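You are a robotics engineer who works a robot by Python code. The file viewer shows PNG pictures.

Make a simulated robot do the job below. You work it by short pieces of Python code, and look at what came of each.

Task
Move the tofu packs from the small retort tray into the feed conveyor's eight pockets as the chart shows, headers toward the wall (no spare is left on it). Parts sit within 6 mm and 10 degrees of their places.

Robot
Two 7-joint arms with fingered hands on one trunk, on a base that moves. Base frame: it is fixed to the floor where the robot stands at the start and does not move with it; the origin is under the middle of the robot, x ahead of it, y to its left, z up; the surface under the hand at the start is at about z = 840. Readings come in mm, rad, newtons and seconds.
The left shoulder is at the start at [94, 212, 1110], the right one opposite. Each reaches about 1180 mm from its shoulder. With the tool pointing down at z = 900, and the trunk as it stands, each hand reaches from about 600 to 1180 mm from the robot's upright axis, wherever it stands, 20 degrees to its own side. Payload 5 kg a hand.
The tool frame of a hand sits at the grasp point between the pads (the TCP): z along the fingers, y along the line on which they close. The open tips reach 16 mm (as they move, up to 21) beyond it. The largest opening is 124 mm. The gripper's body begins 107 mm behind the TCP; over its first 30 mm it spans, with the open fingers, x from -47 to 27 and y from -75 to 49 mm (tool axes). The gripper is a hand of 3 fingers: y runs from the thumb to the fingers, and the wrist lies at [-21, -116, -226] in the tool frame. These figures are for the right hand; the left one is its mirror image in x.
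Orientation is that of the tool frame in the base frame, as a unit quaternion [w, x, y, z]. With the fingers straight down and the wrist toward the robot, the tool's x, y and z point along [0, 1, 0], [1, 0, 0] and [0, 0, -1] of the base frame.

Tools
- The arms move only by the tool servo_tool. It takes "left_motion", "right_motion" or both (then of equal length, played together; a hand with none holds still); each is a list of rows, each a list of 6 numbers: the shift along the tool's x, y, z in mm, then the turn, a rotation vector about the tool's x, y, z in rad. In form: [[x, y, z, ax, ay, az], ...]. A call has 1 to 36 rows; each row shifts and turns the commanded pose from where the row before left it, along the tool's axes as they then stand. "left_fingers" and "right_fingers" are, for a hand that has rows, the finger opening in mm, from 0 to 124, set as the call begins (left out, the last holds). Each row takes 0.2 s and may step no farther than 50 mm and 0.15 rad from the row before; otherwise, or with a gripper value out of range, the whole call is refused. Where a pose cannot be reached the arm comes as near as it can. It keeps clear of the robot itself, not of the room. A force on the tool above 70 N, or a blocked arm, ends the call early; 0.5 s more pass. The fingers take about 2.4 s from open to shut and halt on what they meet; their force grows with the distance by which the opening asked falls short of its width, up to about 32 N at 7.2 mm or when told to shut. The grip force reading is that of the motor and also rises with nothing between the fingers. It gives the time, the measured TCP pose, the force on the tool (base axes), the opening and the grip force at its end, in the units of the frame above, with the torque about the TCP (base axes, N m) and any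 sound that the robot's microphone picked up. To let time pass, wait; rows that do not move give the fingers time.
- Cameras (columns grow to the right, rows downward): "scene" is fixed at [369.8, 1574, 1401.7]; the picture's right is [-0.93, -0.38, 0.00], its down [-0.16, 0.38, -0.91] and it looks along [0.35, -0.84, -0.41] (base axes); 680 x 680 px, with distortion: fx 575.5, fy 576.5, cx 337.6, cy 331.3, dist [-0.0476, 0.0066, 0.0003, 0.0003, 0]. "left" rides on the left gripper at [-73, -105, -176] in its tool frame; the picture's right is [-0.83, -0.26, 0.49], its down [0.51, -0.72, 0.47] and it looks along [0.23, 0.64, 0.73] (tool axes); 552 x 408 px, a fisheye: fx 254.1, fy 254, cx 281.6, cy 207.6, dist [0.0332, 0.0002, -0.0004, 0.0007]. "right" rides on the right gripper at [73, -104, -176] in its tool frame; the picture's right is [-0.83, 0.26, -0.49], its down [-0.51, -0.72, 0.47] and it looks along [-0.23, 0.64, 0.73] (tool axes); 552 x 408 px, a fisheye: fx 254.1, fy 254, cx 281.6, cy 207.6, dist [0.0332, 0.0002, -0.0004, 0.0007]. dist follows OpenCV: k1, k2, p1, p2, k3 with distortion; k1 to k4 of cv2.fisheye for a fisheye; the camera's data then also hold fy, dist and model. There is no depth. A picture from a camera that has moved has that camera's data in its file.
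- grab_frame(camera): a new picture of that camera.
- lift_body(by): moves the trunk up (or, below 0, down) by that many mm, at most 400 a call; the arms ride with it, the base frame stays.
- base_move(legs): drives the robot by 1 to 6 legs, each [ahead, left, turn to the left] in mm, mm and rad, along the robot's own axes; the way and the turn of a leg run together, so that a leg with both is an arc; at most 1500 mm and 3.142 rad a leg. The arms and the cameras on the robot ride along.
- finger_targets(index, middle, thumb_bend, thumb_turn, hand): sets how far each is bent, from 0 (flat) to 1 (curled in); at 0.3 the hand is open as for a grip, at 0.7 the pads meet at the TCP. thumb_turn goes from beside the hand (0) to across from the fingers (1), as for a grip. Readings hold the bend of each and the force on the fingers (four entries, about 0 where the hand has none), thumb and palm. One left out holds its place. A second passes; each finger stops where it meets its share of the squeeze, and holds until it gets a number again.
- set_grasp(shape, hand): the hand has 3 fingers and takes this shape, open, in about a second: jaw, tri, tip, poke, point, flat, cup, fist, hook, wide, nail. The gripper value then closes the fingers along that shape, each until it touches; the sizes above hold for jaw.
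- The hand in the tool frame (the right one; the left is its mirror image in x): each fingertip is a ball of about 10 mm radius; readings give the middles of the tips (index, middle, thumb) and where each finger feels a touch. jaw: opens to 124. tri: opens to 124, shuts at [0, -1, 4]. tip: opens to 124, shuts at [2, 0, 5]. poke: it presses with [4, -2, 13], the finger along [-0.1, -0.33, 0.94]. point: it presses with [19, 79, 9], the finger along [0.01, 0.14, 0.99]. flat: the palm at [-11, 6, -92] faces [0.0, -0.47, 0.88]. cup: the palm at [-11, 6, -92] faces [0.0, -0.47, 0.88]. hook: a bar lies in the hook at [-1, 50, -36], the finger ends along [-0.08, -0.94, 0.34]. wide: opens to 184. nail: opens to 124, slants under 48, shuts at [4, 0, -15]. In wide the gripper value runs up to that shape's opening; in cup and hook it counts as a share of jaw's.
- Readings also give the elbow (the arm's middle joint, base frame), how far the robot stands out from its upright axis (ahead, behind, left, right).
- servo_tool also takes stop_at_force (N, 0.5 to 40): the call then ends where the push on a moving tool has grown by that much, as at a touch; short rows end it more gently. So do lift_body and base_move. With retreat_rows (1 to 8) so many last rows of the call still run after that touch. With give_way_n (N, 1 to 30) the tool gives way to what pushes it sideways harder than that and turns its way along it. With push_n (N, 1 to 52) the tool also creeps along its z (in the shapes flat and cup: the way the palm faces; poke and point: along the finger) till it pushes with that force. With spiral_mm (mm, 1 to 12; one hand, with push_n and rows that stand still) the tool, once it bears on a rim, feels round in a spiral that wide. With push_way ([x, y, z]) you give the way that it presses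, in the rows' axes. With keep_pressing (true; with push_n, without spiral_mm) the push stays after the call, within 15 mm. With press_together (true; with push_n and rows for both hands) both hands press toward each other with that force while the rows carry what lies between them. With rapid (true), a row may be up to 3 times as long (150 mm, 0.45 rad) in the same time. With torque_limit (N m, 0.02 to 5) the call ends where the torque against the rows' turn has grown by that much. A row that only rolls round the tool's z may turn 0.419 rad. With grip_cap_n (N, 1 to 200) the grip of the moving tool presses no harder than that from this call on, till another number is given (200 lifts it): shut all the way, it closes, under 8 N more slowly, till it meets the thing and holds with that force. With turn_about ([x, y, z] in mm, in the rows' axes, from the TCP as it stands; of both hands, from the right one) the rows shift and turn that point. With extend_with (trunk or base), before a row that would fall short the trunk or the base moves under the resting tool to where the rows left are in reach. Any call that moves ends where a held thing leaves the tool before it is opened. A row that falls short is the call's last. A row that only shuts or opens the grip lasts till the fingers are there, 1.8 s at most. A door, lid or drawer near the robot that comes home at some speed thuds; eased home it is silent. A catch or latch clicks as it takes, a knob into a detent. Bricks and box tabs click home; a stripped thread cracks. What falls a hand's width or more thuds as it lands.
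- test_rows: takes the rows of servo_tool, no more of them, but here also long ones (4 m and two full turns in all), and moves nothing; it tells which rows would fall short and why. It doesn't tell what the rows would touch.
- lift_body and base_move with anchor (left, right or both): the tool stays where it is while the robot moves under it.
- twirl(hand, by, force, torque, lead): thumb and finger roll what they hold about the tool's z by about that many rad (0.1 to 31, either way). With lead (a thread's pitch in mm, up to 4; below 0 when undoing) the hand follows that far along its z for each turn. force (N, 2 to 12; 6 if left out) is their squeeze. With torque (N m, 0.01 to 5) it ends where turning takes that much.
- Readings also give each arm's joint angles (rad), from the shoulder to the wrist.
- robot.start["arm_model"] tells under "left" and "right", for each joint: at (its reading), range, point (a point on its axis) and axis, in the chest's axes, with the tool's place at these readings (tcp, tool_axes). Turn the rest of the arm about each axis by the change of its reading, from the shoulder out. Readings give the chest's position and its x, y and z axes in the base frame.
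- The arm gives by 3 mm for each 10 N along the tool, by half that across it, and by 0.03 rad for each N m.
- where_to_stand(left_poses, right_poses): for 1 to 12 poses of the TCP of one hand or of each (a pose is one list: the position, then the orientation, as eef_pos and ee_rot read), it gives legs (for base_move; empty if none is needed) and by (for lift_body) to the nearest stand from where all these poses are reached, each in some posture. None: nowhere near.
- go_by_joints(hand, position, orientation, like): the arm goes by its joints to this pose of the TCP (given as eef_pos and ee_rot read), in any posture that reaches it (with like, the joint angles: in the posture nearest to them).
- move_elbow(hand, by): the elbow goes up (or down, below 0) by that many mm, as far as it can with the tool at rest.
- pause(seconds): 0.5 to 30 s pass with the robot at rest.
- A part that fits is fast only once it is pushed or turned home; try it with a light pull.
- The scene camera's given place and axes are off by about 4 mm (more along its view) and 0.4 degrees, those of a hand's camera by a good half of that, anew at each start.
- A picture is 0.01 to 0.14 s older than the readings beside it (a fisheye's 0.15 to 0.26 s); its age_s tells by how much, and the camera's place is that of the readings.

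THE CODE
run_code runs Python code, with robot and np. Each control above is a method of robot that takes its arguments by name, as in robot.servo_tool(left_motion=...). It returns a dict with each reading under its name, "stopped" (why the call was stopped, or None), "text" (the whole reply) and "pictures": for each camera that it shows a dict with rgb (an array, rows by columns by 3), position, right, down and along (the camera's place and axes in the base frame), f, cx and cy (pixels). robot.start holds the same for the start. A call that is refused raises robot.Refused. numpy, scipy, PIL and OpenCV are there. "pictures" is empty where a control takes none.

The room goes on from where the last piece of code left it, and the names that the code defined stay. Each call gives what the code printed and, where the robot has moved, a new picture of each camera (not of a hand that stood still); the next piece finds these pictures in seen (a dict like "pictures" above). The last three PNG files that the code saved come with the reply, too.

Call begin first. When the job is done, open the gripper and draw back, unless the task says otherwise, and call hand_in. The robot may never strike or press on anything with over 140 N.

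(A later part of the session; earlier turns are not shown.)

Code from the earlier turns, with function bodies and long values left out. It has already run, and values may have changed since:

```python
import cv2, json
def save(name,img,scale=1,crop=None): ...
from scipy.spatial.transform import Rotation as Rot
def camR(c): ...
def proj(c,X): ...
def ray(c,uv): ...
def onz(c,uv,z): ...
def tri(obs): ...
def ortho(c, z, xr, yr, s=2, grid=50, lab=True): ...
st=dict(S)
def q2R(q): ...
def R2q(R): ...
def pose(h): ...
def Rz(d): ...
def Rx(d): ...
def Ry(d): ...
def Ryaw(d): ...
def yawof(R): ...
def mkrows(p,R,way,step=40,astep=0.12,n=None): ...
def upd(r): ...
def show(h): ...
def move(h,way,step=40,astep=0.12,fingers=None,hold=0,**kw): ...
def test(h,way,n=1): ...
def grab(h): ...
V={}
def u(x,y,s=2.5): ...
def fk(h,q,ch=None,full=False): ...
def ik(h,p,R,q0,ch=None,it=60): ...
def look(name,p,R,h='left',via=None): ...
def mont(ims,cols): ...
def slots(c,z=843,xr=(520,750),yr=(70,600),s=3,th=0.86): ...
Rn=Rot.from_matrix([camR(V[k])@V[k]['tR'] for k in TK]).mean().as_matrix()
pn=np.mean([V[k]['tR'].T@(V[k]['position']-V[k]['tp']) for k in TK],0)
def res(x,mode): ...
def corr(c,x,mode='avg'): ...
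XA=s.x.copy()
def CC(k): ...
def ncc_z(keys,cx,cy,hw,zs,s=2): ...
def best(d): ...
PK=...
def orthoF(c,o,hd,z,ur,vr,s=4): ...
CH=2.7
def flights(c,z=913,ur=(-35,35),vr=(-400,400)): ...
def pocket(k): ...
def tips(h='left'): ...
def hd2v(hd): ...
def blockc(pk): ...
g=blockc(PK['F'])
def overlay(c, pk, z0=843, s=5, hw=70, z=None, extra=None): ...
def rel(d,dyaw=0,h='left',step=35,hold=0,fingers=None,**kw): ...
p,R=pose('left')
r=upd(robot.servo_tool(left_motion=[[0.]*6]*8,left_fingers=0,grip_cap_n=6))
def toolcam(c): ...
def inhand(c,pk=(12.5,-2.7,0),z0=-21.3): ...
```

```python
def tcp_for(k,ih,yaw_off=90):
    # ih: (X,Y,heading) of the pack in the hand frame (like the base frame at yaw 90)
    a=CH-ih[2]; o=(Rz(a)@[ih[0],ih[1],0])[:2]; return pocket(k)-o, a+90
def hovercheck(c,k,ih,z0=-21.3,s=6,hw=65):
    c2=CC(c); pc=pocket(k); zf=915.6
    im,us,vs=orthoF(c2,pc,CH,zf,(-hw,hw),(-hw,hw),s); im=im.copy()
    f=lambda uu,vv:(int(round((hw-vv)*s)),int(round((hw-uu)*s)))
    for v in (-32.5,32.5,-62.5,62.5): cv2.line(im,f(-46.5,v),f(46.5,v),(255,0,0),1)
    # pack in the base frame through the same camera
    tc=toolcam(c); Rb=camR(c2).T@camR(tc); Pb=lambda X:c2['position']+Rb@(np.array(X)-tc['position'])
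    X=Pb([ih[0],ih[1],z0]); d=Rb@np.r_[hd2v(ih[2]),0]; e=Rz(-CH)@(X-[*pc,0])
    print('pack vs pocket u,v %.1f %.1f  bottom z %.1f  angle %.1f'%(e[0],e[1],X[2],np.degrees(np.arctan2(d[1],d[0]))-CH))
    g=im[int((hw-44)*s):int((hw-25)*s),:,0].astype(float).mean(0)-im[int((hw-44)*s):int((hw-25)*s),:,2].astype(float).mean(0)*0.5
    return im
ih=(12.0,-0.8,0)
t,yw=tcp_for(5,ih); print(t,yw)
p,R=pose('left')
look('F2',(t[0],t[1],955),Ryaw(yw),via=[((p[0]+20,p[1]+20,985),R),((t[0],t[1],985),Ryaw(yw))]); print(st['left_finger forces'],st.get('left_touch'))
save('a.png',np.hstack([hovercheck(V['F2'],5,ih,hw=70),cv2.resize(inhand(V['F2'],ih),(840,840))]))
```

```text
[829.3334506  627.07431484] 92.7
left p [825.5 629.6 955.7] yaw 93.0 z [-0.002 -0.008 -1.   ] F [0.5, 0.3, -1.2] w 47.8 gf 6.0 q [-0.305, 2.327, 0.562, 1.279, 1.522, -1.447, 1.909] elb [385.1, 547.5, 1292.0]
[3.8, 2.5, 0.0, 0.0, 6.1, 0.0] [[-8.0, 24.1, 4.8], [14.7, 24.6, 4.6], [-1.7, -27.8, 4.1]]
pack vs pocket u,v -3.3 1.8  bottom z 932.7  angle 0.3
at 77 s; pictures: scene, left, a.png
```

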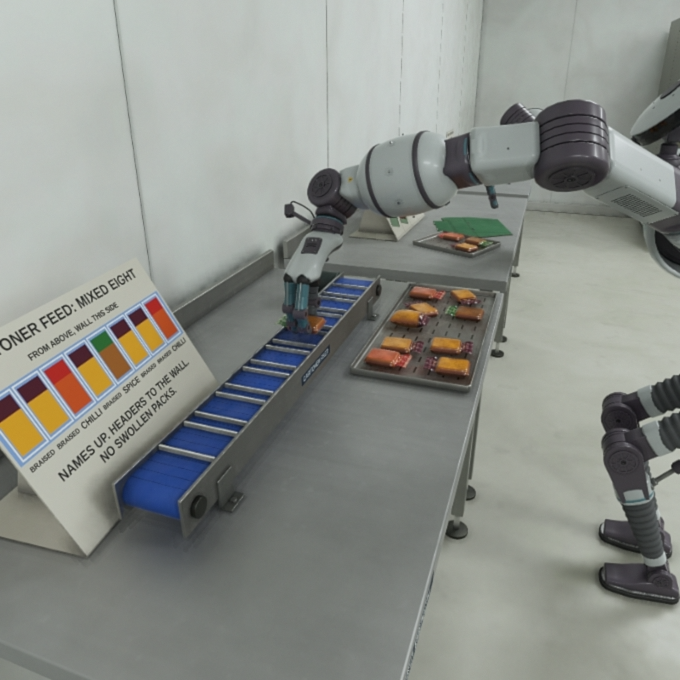

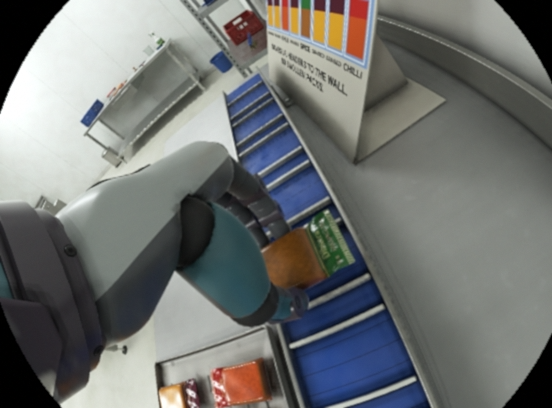

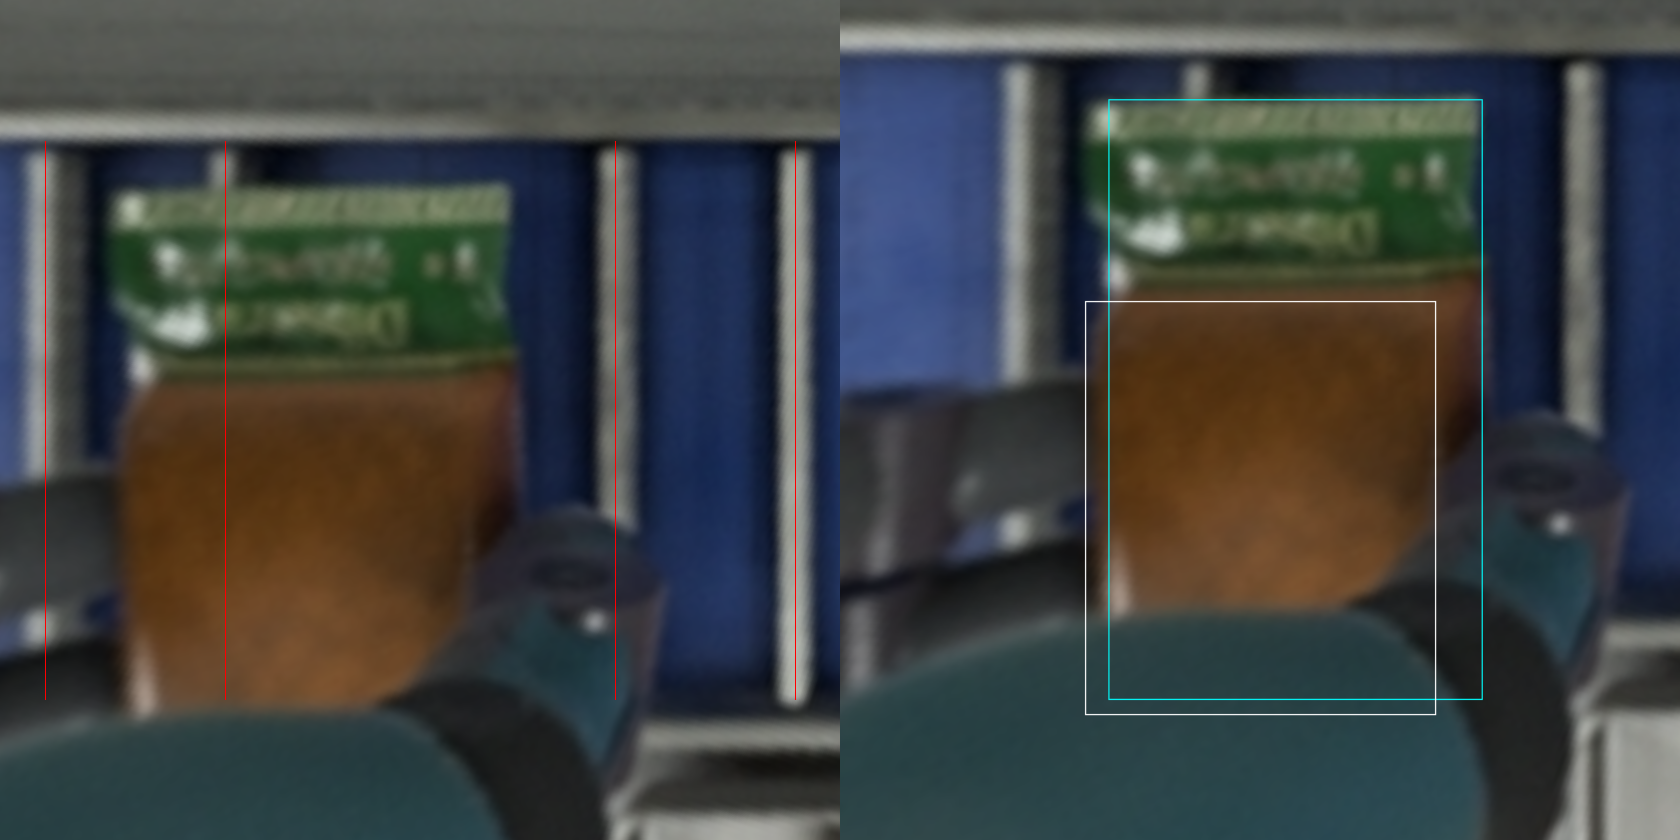

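```python
ih=(12.0,-2.0,0)
def reluv(du,dv,dz,dyaw=0,**kw): return rel(Rz(CH)@[du,dv,dz],dyaw,**kw)
reluv(2.0,-0.9,-13,step=5,stop_at_force=3); upd(robot.pause(seconds=0.7)); V['F3']=grab('left'); show('left')
save('a.png',np.hstack([hovercheck(V['F3'],5,ih,hw=70),cv2.resize(inhand(V['F3'],ih),(840,840))]))
```

```text
left p [830.5 627.4 942.6] yaw 93.0 z [-0.002 -0.008 -1.   ] F [0.1, -0.5, -1.6] w 47.8 gf 6.0 q [-0.326, 2.332, 0.564, 1.274, 1.522, -1.433, 1.918] elb [388.1, 547.5, 1288.0]
pack vs pocket u,v 0.8 -0.9  bottom z 920.6  angle 0.3
at 79 s; pictures: scene, left, a.png
```

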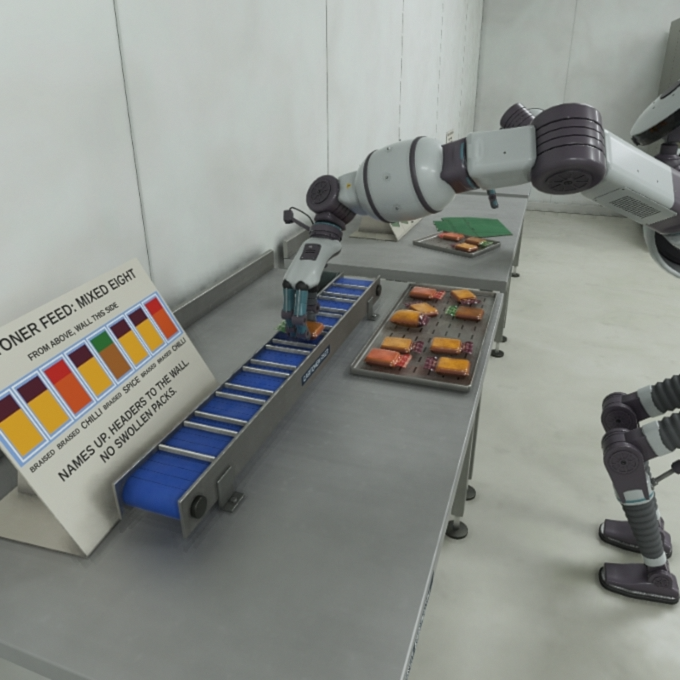

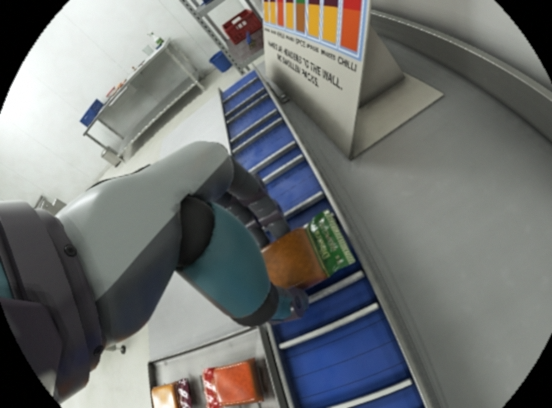

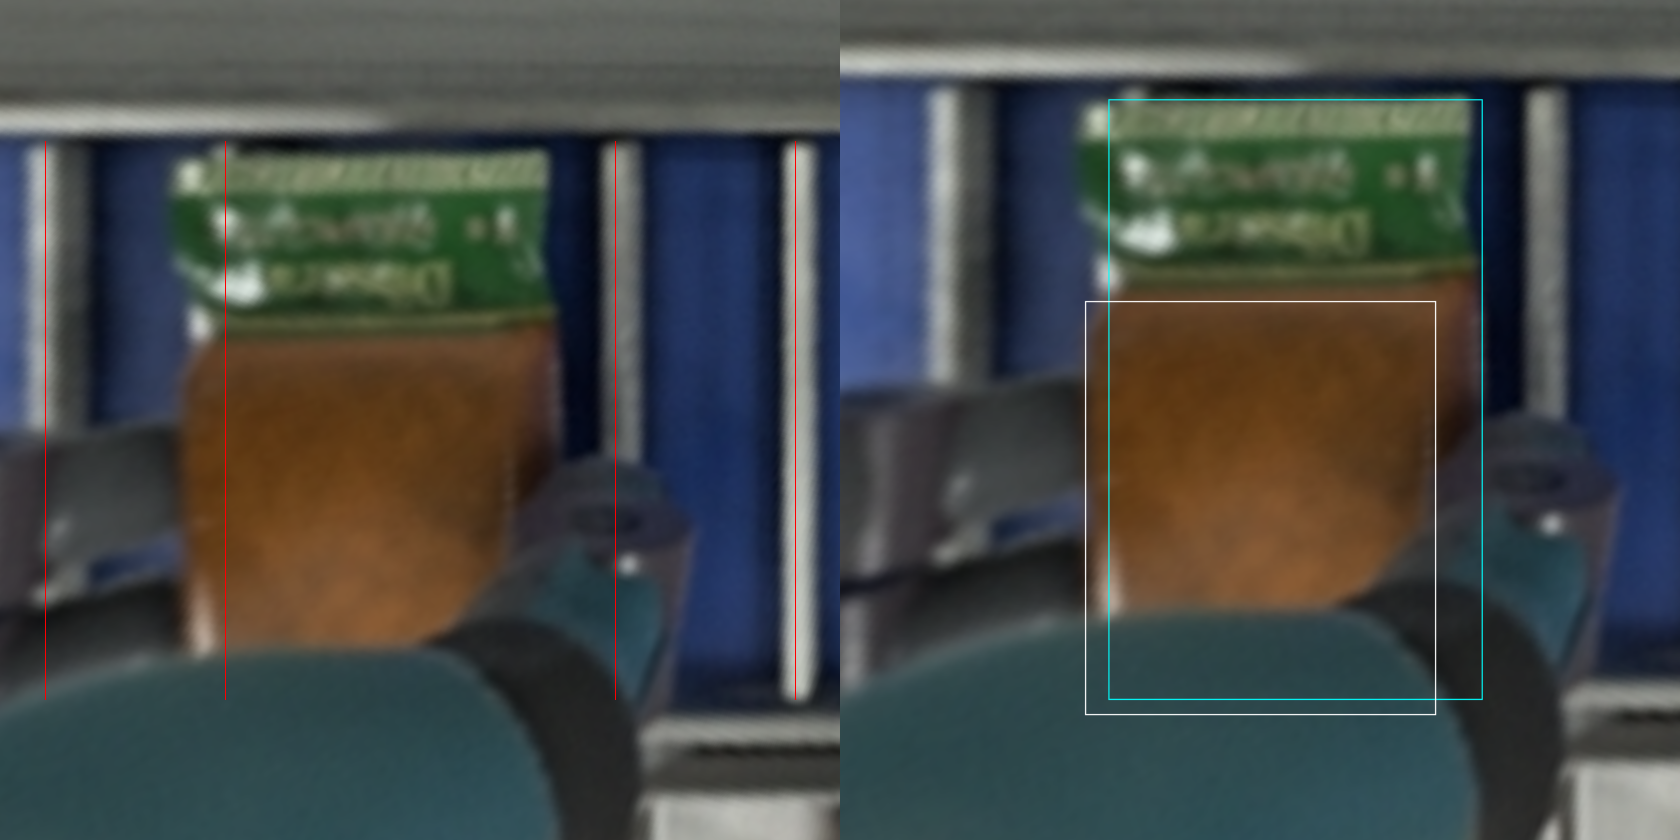

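```python
reluv(-1.0,-0.2,0,hold=1)
r=reluv(0,0,-14,step=1.4,stop_at_force=2.5); upd(robot.pause(seconds=0.7)); V['F4']=grab('left'); show('left'); print(st['left_finger forces'],st.get('left_touch'),st['left_torque'])
save('a.png',np.hstack([hovercheck(V['F4'],5,ih,hw=70),cv2.resize(inhand(V['F4'],ih),(840,840))]))
```

```text
STOPPED: stopped in row 8 (left hand): the force on the tool changed by as much as was asked; the commanded pose now lies on the row's line, as far along as the tool got
left p [828.2 627.6 934.1] yaw 93.0 z [-0.002 -0.006 -1.   ] F [-0.1, -0.6, 0.3] w 47.9 gf 6.2 q [-0.332, 2.328, 0.56, 1.285, 1.517, -1.426, 1.93] elb [389.8, 544.7, 1285.7]
[4.6, 2.5, 0.0, 0.0, 6.2, 0.1] [[-9.5, 26.2, 6.3], [15.0, 24.0, 4.1], [0.2, -29.4, 4.1]] [0.01, 0.0, -0.01]
pack vs pocket u,v -0.9 -1.4  bottom z 912.8  angle 0.3
at 82 s; pictures: scene, left, a.png
```

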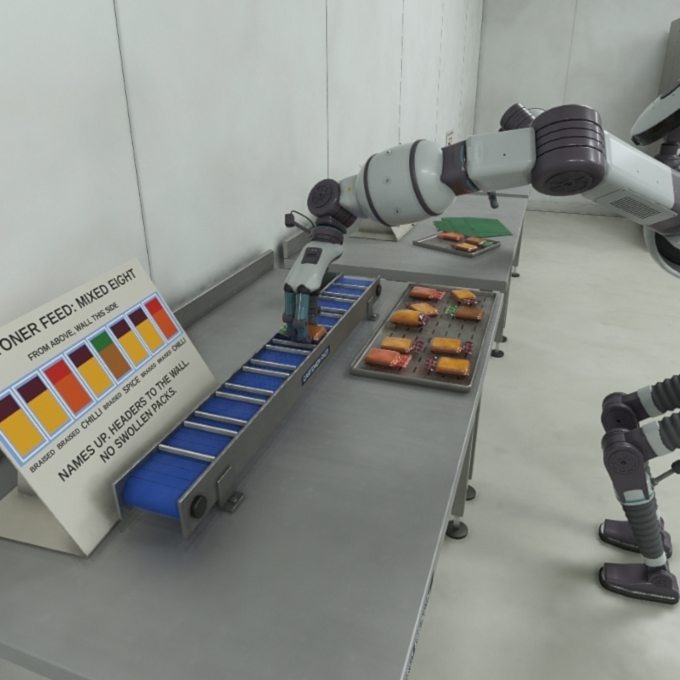

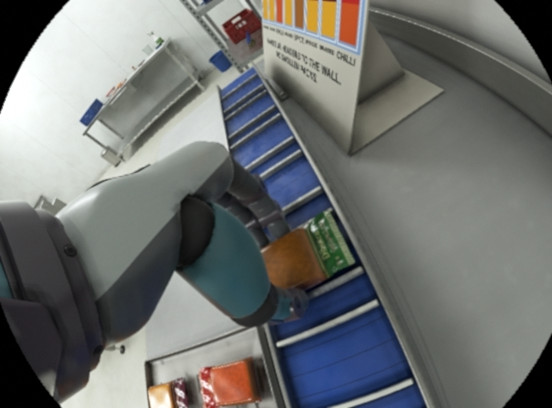

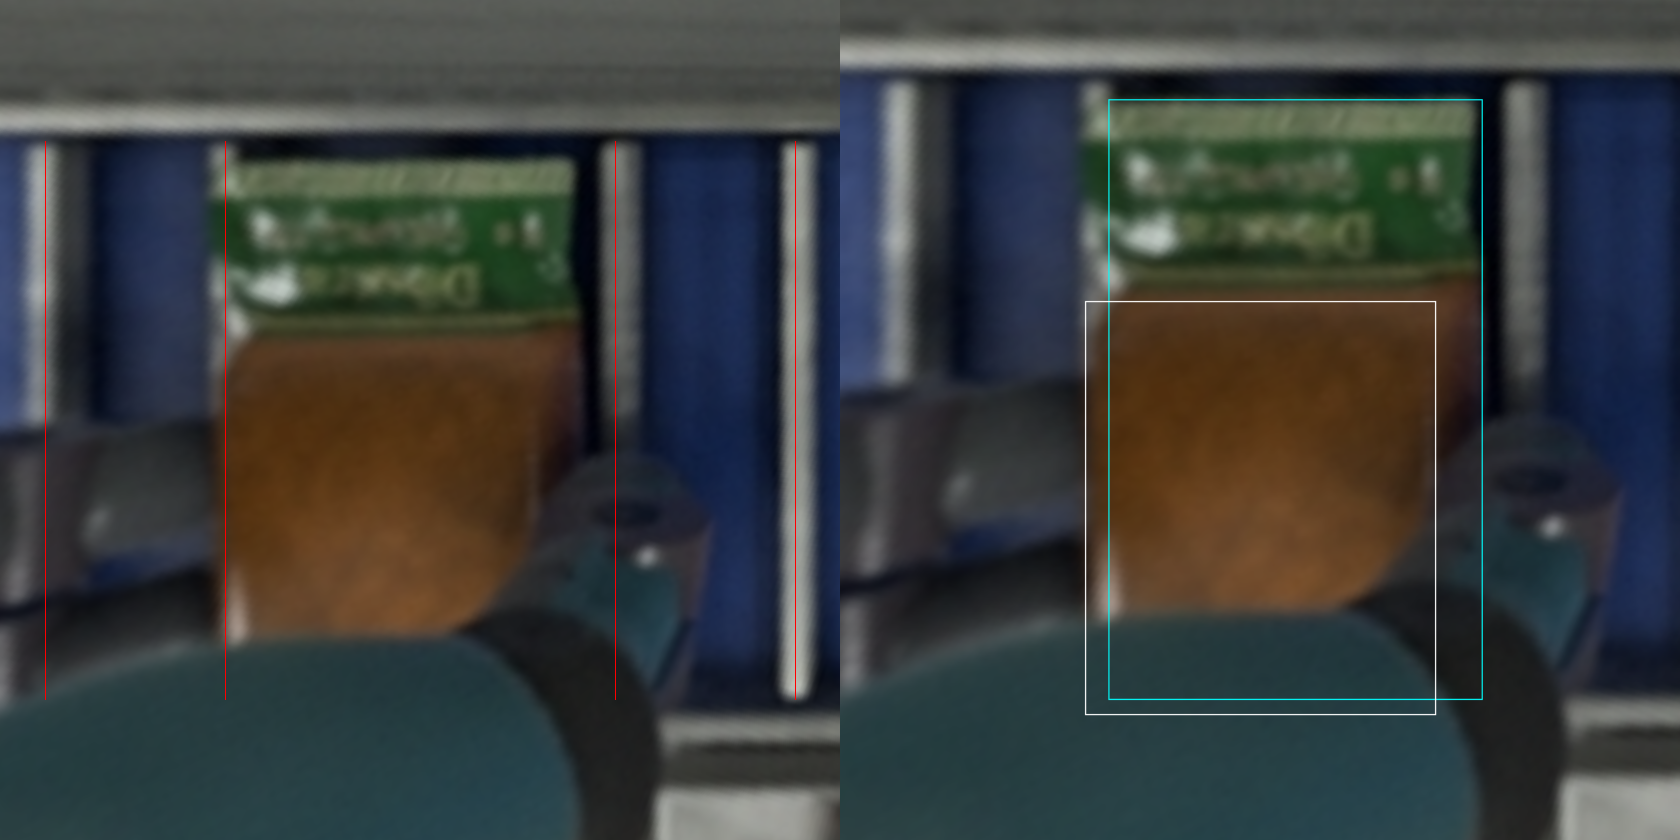

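```python
reluv(0,0,0.8)
r=upd(robot.servo_tool(left_motion=[[0.]*6]*4,left_fingers=66)); show('left'); print([l for l in r['text'].split('\n') if 'sound' in l or 'heard' in l or 'micro' in l])
reluv(0,0,25,step=10)
p,R=pose('left')
look('F5',(p[0]-55,p[1]+80,975),R,via=[((p[0],p[1],975),R)])
def placed(c,k,hw=70,s=6):
    c2=CC(c); pc=pocket(k); im=overlay(c2,(pc[0],pc[1],CH),z0=908,s=s,hw=hw,z=915.6)
    f=lambda uu,vv:(int(round((hw-vv)*s)),int(round((hw-uu)*s)))
    for v in (-32.5,32.5): cv2.line(im,f(-46.5,v),f(46.5,v),(255,0,0),1)
    return im
save('a.png',placed(V['F5'],5)); print(best(ncc_z(['F5','F5'],*pocket(5),(5,5),[926])))
```

```text
left p [827.6 626.8 935.5] yaw 93.0 z [-0.002 -0.008 -1.   ] F [-0.1, 0.2, 1.4] w 64.0 gf 0.0 q [-0.332, 2.328, 0.56, 1.283, 1.517, -1.426, 1.93] elb [389.6, 549.1, 1284.0]
[]
left p [772.8 707.7 975.9] yaw 93.0 z [-0.004 -0.004 -1.   ] F [0.1, -0.1, -0.2] w 63.9 gf 0.1 q [-0.182, 2.19, 0.496, 1.323, 1.45, -1.449, 1.813] elb [323.3, 591.1, 1289.7]
(926, 1.0)
at 88 s; pictures: scene, left, a.png
```

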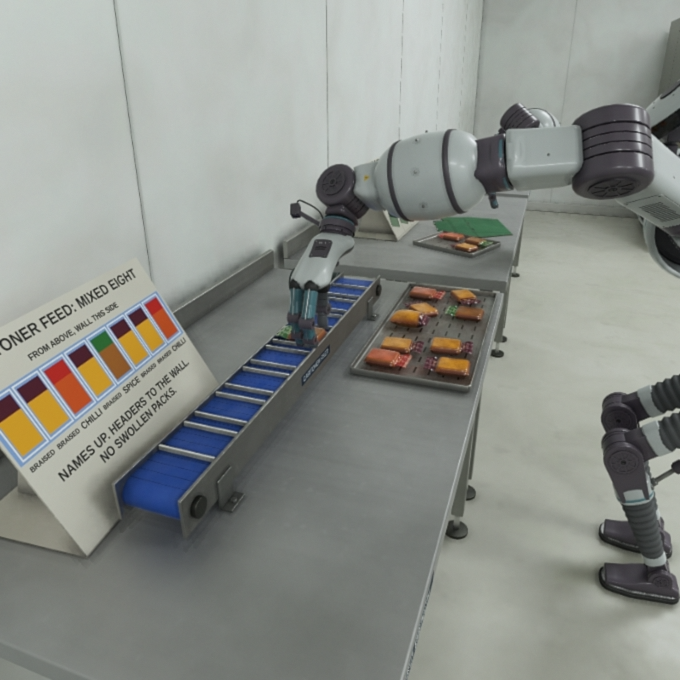

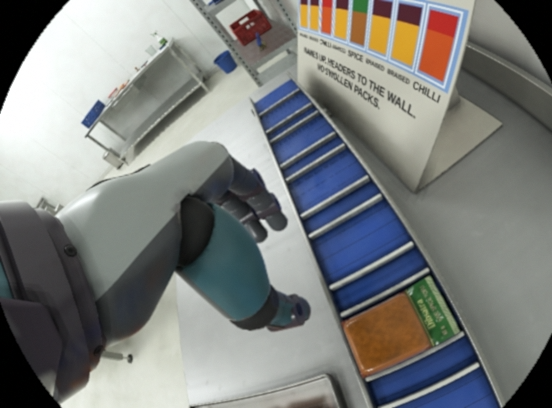

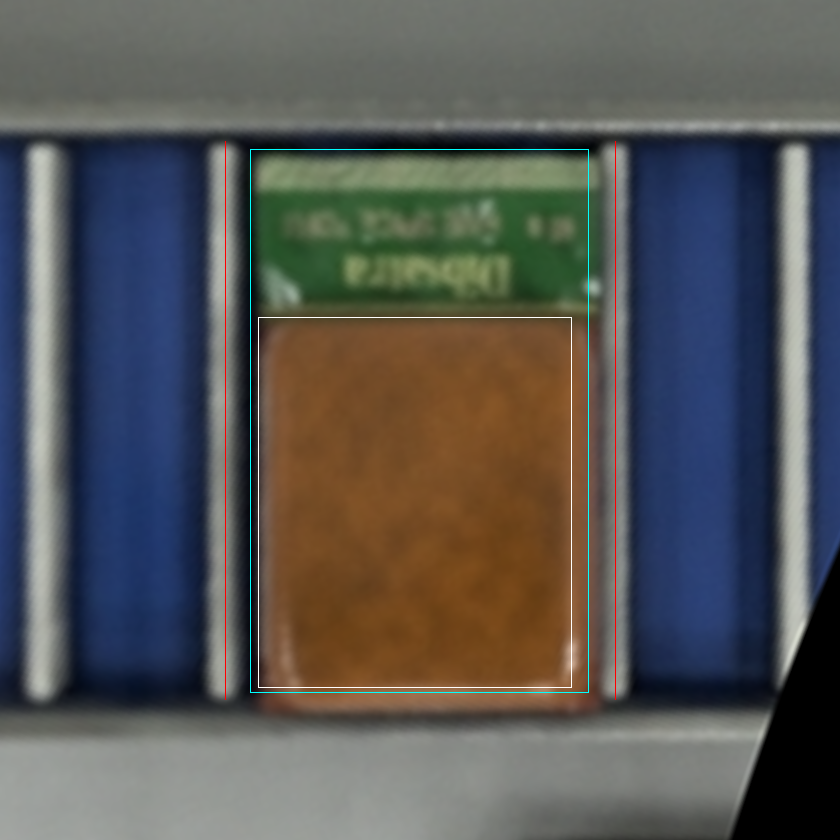

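```python
p,R=pose('left')
look('F6',(850,730,975),Ryaw(20))
look('F7',(780,700,975),Ryaw(0))
for du in (-33,-15,5):
    q=pocket(5)+du*hd2v(CH); print(du,best(ncc_z(['F5','F6','F7'],*q,(8,18),list(np.arange(918,938,0.5)),s=3)))
save('a.png',mont([placed(V[k],5,s=5) for k in ['F6','F7']],2))
save('b.png',V['F7']['rgb'],6,(270,100,450,260))
```

```text
left p [850.8 729.4 974.7] yaw 20.0 z [ 0.006 -0.002 -1.   ] F [0.7, 0.8, -0.1] w 63.9 gf 0.0 q [-0.309, 2.04, 0.721, 1.131, 1.742, -0.843, 0.321] elb [301.2, 627.4, 1231.4]
left p [779.  700.6 975.4] yaw 0.2 z [-0.004  0.001 -1.   ] F [0.0, -0.2, 0.2] w 63.9 gf 0.1 q [-0.197, 1.852, 0.768, 1.323, 1.806, -0.92, -0.059] elb [224.4, 665.2, 1201.3]
-33 (np.float64(925.0), 0.74)
-15 (np.float64(924.5), 0.72)
5 (np.float64(923.5), 0.54)
at 94 s; pictures: scene, left, a.png, b.png
```

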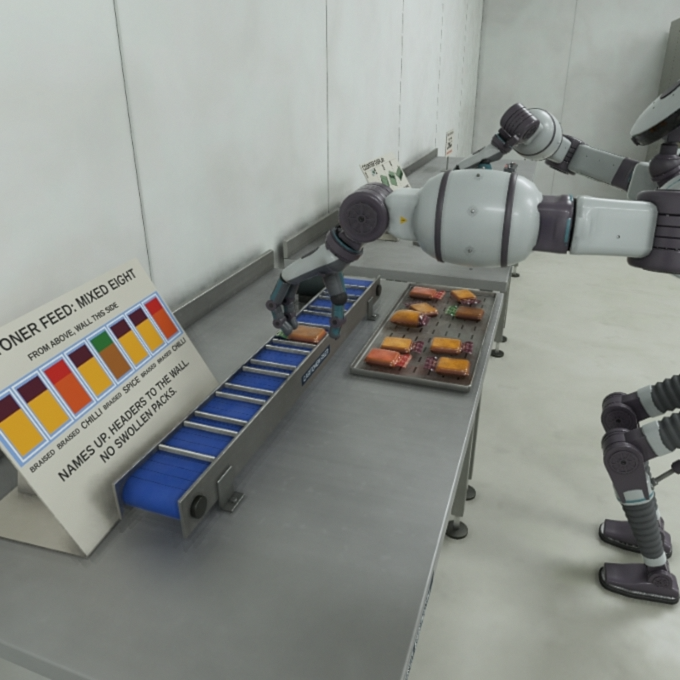

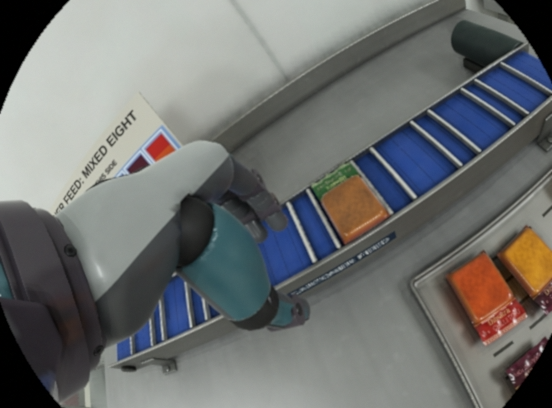

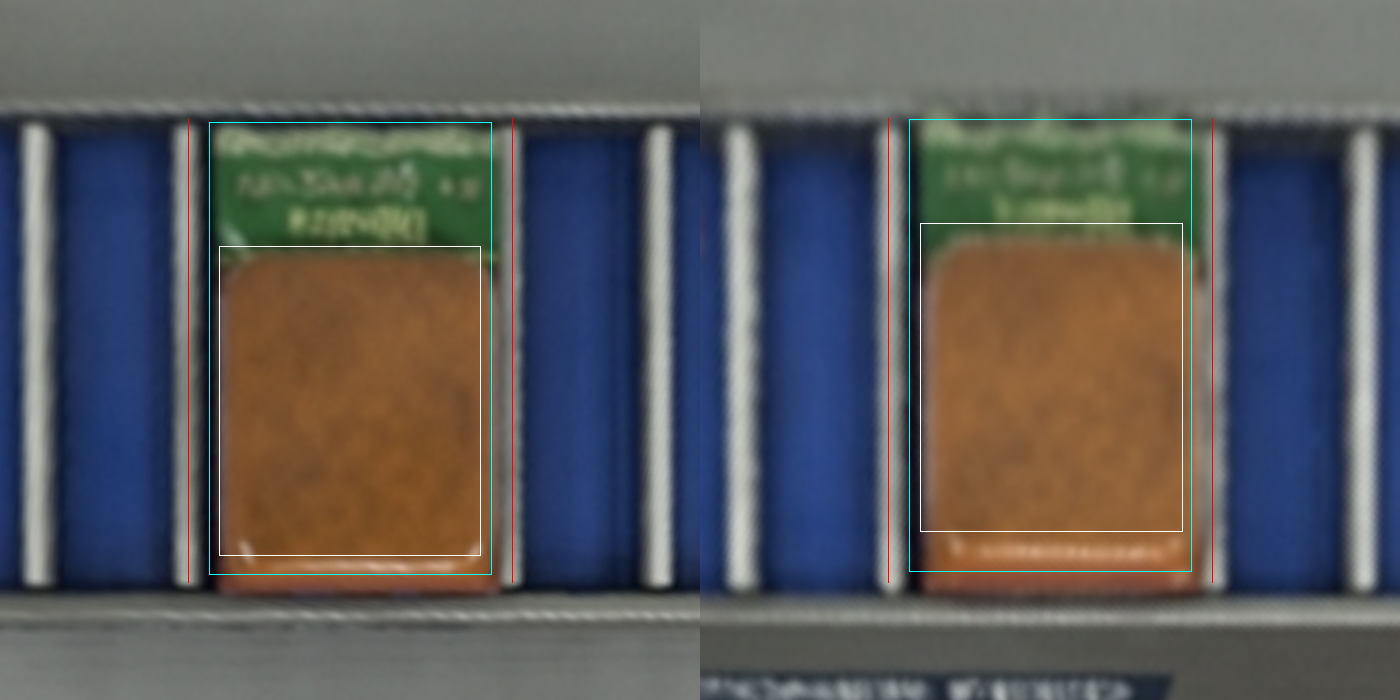

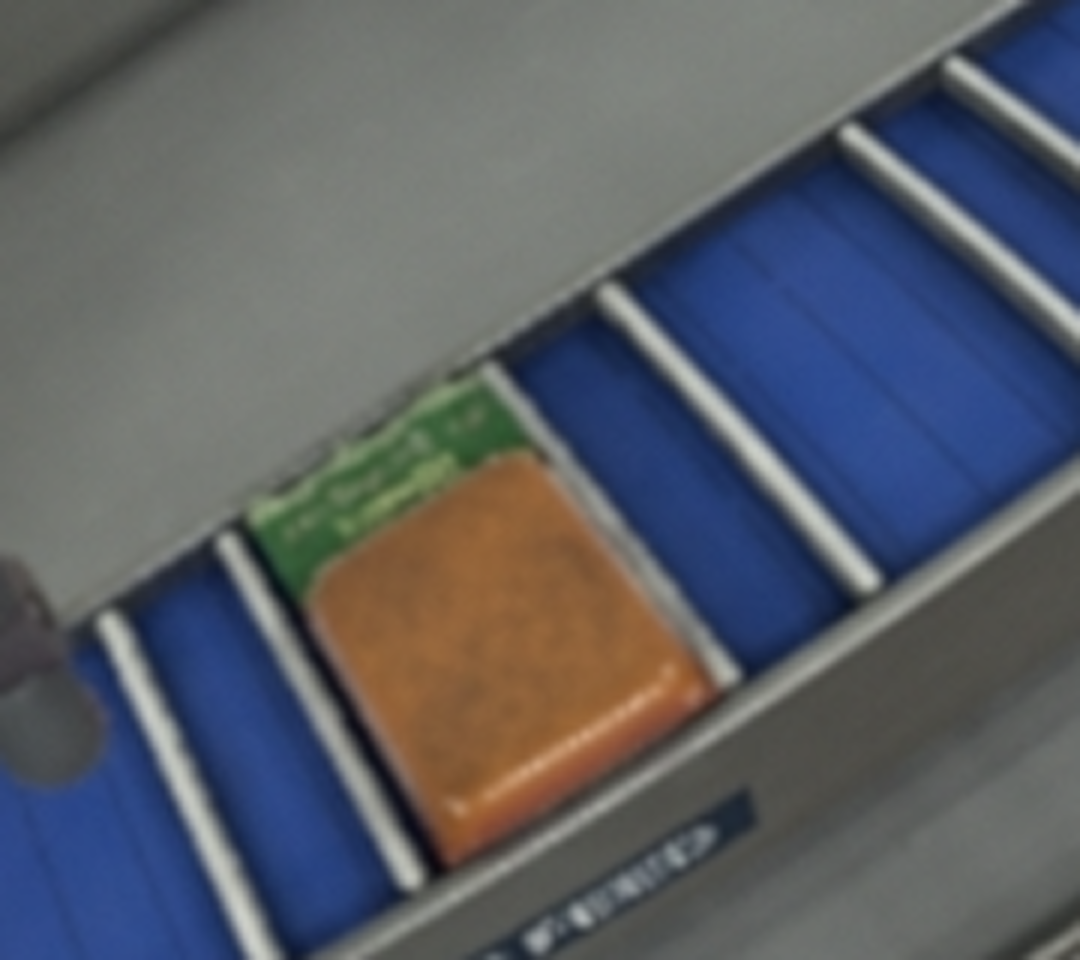

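```python
def wrap(a): return (a+180)%360-180
def curyaw(): return yawof(pose('left')[1])
def travel(t,yw,z,zs=985,fingers=None,**kw):
    p,R=pose('left'); y0=curyaw(); way=[]
    if p[2]<zs-5: way.append(((p[0],p[1],zs),Ryaw(y0)))
    n=max(1,int(np.ceil(abs(yw-y0)/45)))
    for i in range(1,n+1):
        a=i/n; way.append(((p[0]+a*(t[0]-p[0]),p[1]+a*(t[1]-p[1]),zs),Ryaw(y0+a*(yw-y0))))
    r=move('left',way,step=30,astep=0.10,fingers=fingers,**kw)
    p,R=pose('left')
    if r['stopped'] or np.linalg.norm(p-[t[0],t[1],zs])>12 or abs(wrap(curyaw()-yw))>2: show('left'); raise RuntimeError('travel fell short')
    if z!=zs: r=move('left',[((t[0],t[1],z),Ryaw(yw))],step=20,**kw)
    upd(robot.pause(seconds=0.7)); show('left'); return r
def hoverpick(nm,yw,open_=78,along=0):
    g=blockc(PK[nm])+along*hd2v(PK[nm][2]); travel(g,yw,905,fingers=open_); V[nm+'h']=grab('left'); return overlay(CC(nm+'h'),PK[nm])
save('a.png',hoverpick('D',-81.8))
```

```text
left p [583.3 436.5 904.6] yaw -81.6 z [-0.006 -0.006 -1.   ] F [-0.6, 0.4, 1.4] w 76.4 gf 0.0 q [-0.182, 1.674, 0.784, 1.883, 2.225, -1.236, -1.152] elb [166.7, 685.4, 1142.7]
at 100 s; pictures: scene, left, a.png
```

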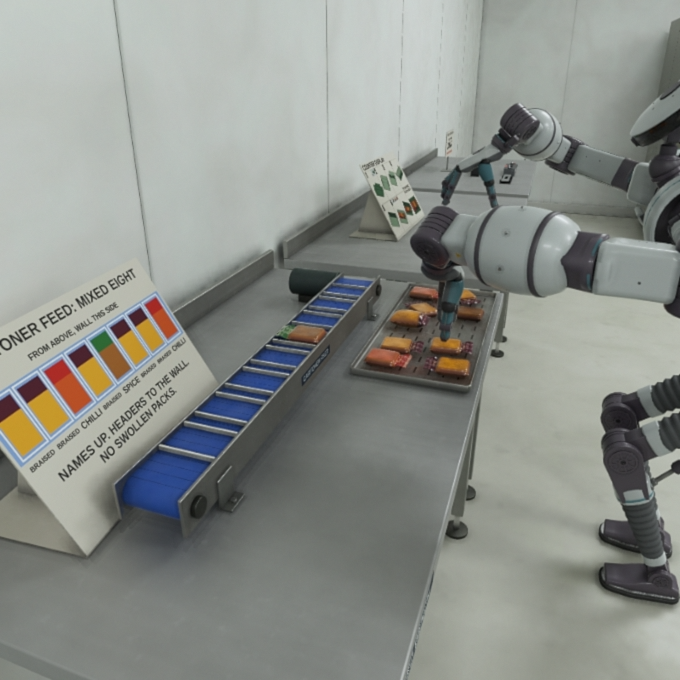

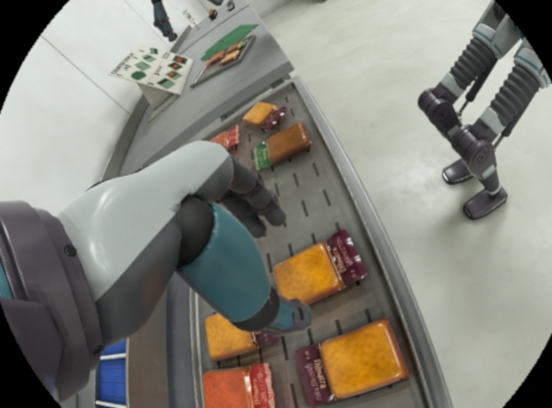

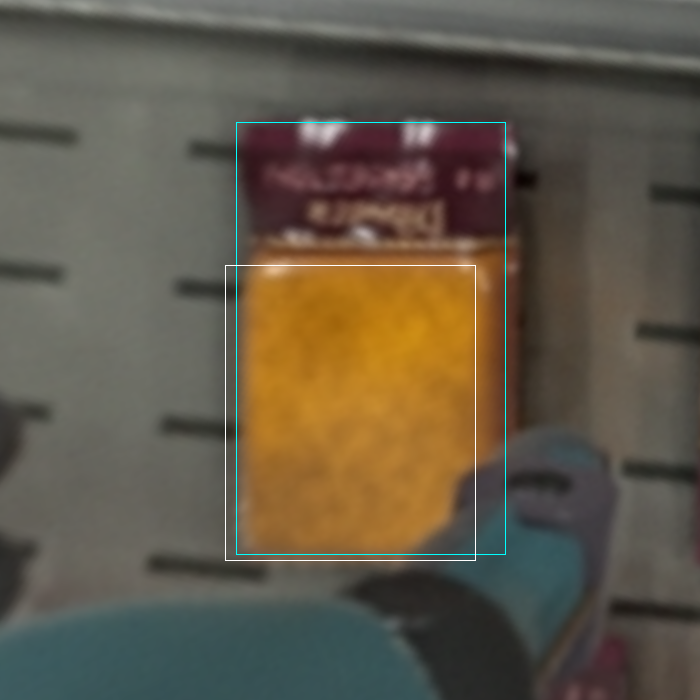

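```python
def shiftpk(nm,du,dv,da=0):
    x,y,h=PK[nm]; q=np.array([x,y])+du*hd2v(h)+dv*hd2v(h+90); PK[nm]=(q[0],q[1],h+da)
def touchinfo():
    print('w',st['left_grip_width'],'ff',st['left_finger forces'],'tips',st['left_fingertips'],'touch',st.get('left_touch'))
def grasp(nm,yw,along=0,zg=863.8):
    g=blockc(PK[nm])+along*hd2v(PK[nm][2]); p,R=pose('left')
    r=move('left',[((g[0],g[1],882),Ryaw(yw))],step=12,hold=1); p,R=pose('left')
    r=rel([g[0]-p[0],g[1]-p[1],zg-p[2]],step=3,stop_at_force=2.5); show('left')
    if r['stopped']: return False
    st.pop('left_touch',None)
    upd(robot.servo_tool(left_motion=[[0.]*6]*8,left_fingers=0,grip_cap_n=6)); show('left'); touchinfo()
    V[nm+'g']=grab('left'); Z0[nm]=842.5-pose('left')[0][2]
    if not 40<st['left_grip_width']<56: return False
    rel([0,0,20],step=7); rel([0,0,50],step=25); upd(robot.pause(seconds=0.6)); V[nm+'l']=grab('left'); touchinfo(); return True
Z0={}
shiftpk('D',0,-2)
print(grasp('D',-81.8),Z0)
save('a.png',mont([inhand(V['Dg'],(12,-1,0),Z0['D']),inhand(V['Dl'],(12,-1,0),Z0['D'])],2))
```

```text
left p [580.3 437.  865.5] yaw -81.6 z [ 0.004 -0.004 -1.   ] F [0.3, 0.1, -0.1] w 76.4 gf 0.0 q [-0.216, 1.663, 0.744, 1.888, 2.203, -1.175, -1.199] elb [164.5, 685.8, 1133.6]
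left p [580.3 437.  865.7] yaw -81.6 z [ 0.004 -0.004 -1.   ] F [0.6, 0.9, 0.0] w 47.7 gf 5.4 q [-0.216, 1.663, 0.745, 1.888, 2.203, -1.175, -1.197] elb [164.5, 685.8, 1133.6]
w 47.7 ff [3.6, 2.2, 0.1, 0.0, 5.9, 0.1] tips [[-7.5, 31.9, 5.3], [15.2, 31.8, 4.9], [0.1, -37.7, 4.5]] touch [[-8.1, 23.7, 5.2], [15.2, 23.9, 4.7], [0.1, -28.3, 3.6]]
w 47.5 ff [3.5, 2.4, 0.0, 0.0, 5.8, 0.0] tips [[-7.5, 31.9, 5.3], [15.2, 31.8, 4.9], [0.1, -37.7, 4.5]] touch [[-8.1, 24.5, 5.0], [15.3, 24.4, 4.7], [0.4, -30.1, 3.9]]
True {'D': np.float64(-23.200000000000045)}
at 108 s; pictures: scene, left, a.png
```

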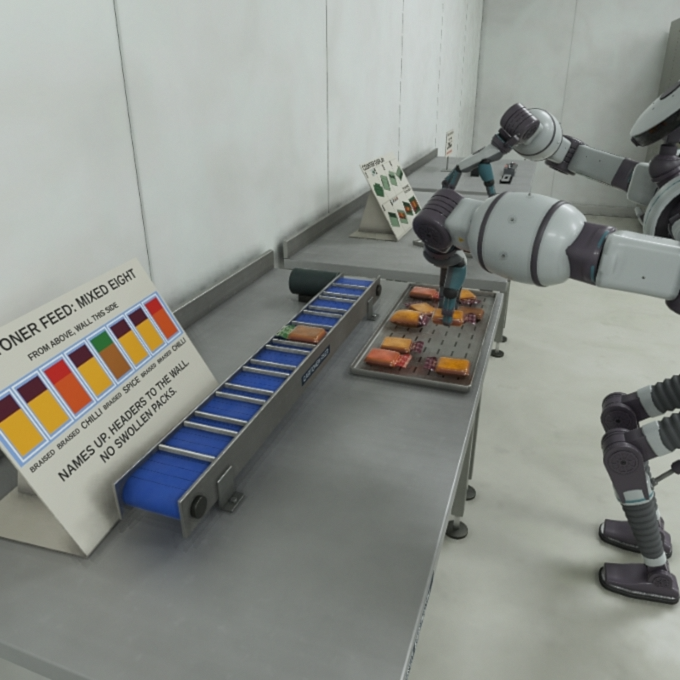

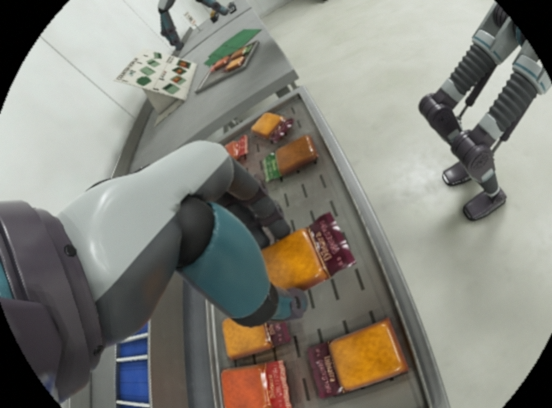

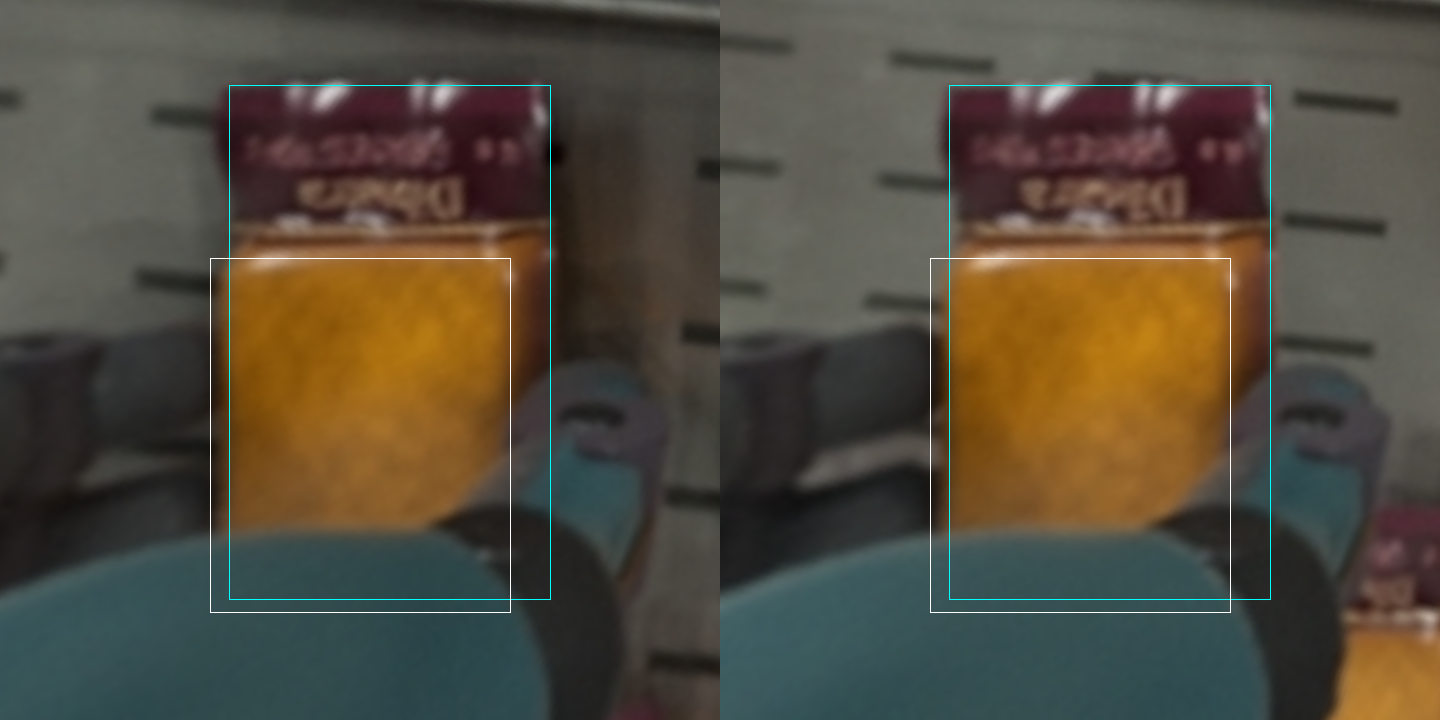

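```python
def meas_pocket(c,k,vfl=None):
    c2=CC(c); pc=pocket(k); s=6
    vfl=vfl if vfl is not None else (-62.5 if k<8 else -32.5)
    im,us,vs=orthoF(c2,pc,CH,915.6,(-60,60),(vfl-9,vfl+9),s); r=im[...,0].astype(float)
    g=np.median(r[(us>25)&(us<42)],0); th=(g.max()+g.min())/2; w=np.clip(g-th,0,None); v0=(w*vs).sum()/w.sum()
    col=r[:,abs(vs-v0)<1.0].mean(1); lv=np.median(col[(us>25)&(us<42)]); i=np.argmin(abs(us-40))
    while i>0 and col[i]>0.7*lv: i-=1
    j=np.argmin(abs(us+40))
    while j<len(us)-1 and col[j]>0.7*np.median(col[(us>-42)&(us<-30)]): j+=1
    return us[i]-46.2, v0-vfl, us[j]+46.2
def packerr(c,k,ih,z0):
    c2=CC(c); pc=pocket(k); tc=toolcam(c); Rb=camR(c2).T@camR(tc)
    X=c2['position']+Rb@(np.array([ih[0],ih[1],z0])-tc['position']); d=Rb@np.r_[hd2v(ih[2]),0]; e=Rz(-CH)@(X-[*pc,0])
    return e[0],e[1],X[2],np.degrees(np.arctan2(d[1],d[0]))-CH
for k in ['F2','F3','F4']: print(k,np.round(meas_pocket(V[k],5),1),np.round(packerr(V[k],5,(12,-2,0),-21.3),1))
def check(nm,k,ih,**kw):
    upd(robot.pause(seconds=0.6)); c=V[nm]=grab('left'); m=meas_pocket(c,k,**kw); e=packerr(c,k,ih,Z0[nm[0]])
    print(nm,'pocket',np.round(m,1),'pack',np.round(e,1)); return np.array([e[0]-m[0],e[1]-m[1],e[2],e[3]])
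def pic(nm,k,ih): save('a.png',np.hstack([hovercheck(V[nm],k,ih,z0=Z0[nm[0]],hw=70),cv2.resize(inhand(V[nm],ih,Z0[nm[0]]),(840,840))]),0.8)
def approach(nm,k,ih,**kw):
    t,yw=tcp_for(k,ih); travel(t,yw,934-Z0[nm]); touchinfo()
    e=check(nm+'2',k,ih,**kw)
    if np.abs(e[:2]).max()<7: 
        reluv(-e[0],-e[1],921-e[2],-e[3],step=5,stop_at_force=3); e=check(nm+'3',k,ih,**kw); pic(nm+'3',k,ih)
    else: pic(nm+'2',k,ih)
    print('err',e.round(1)); return e
ih=(11.2,-2.3,0); e=approach('D',4,ih)
```

```text
F2 [-1.9  0.1 -0.8] [-3.300e+00  6.000e-01  9.327e+02  3.000e-01]
F3 [-0.5 -0.5  0.2] [ 8.000e-01 -9.000e-01  9.206e+02  3.000e-01]
F4 [-0.5 -0.3  0.2] [-9.000e-01 -1.400e+00  9.128e+02  3.000e-01]
left p [827.4 723.7 955.8] yaw 92.9 z [-0.002  0.002 -1.   ] F [-0.3, 0.3, -1.2] w 47.4 gf 6.3 q [-0.456, 2.204, 0.808, 1.101, 1.342, -1.485, 1.719] elb [374.1, 581.0, 1233.5]
w 47.4 ff [3.7, 1.7, 0.0, 0.0, 5.5, 0.0] tips [[-7.5, 31.9, 5.3], [16.2, 33.4, 4.1], [0.1, -37.7, 4.5]] touch [[-7.7, 24.9, 4.8], [15.0, 24.3, 5.1], [0.9, -28.0, 4.6]]
D2 pocket [ 0.1 -0.8  1. ] pack [1.800e+00 2.000e-01 9.327e+02 2.000e-01]
D3 pocket [-0.5  0.4 -0.5] pack [-6.000e-01 -4.000e-01  9.219e+02  2.000e-01]
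pack vs pocket u,v -0.6 -0.4  bottom z 921.9  angle 0.2
err [-0.000e+00 -8.000e-01  9.219e+02  2.000e-01]
at 119 s; pictures: scene, left, a.png
```

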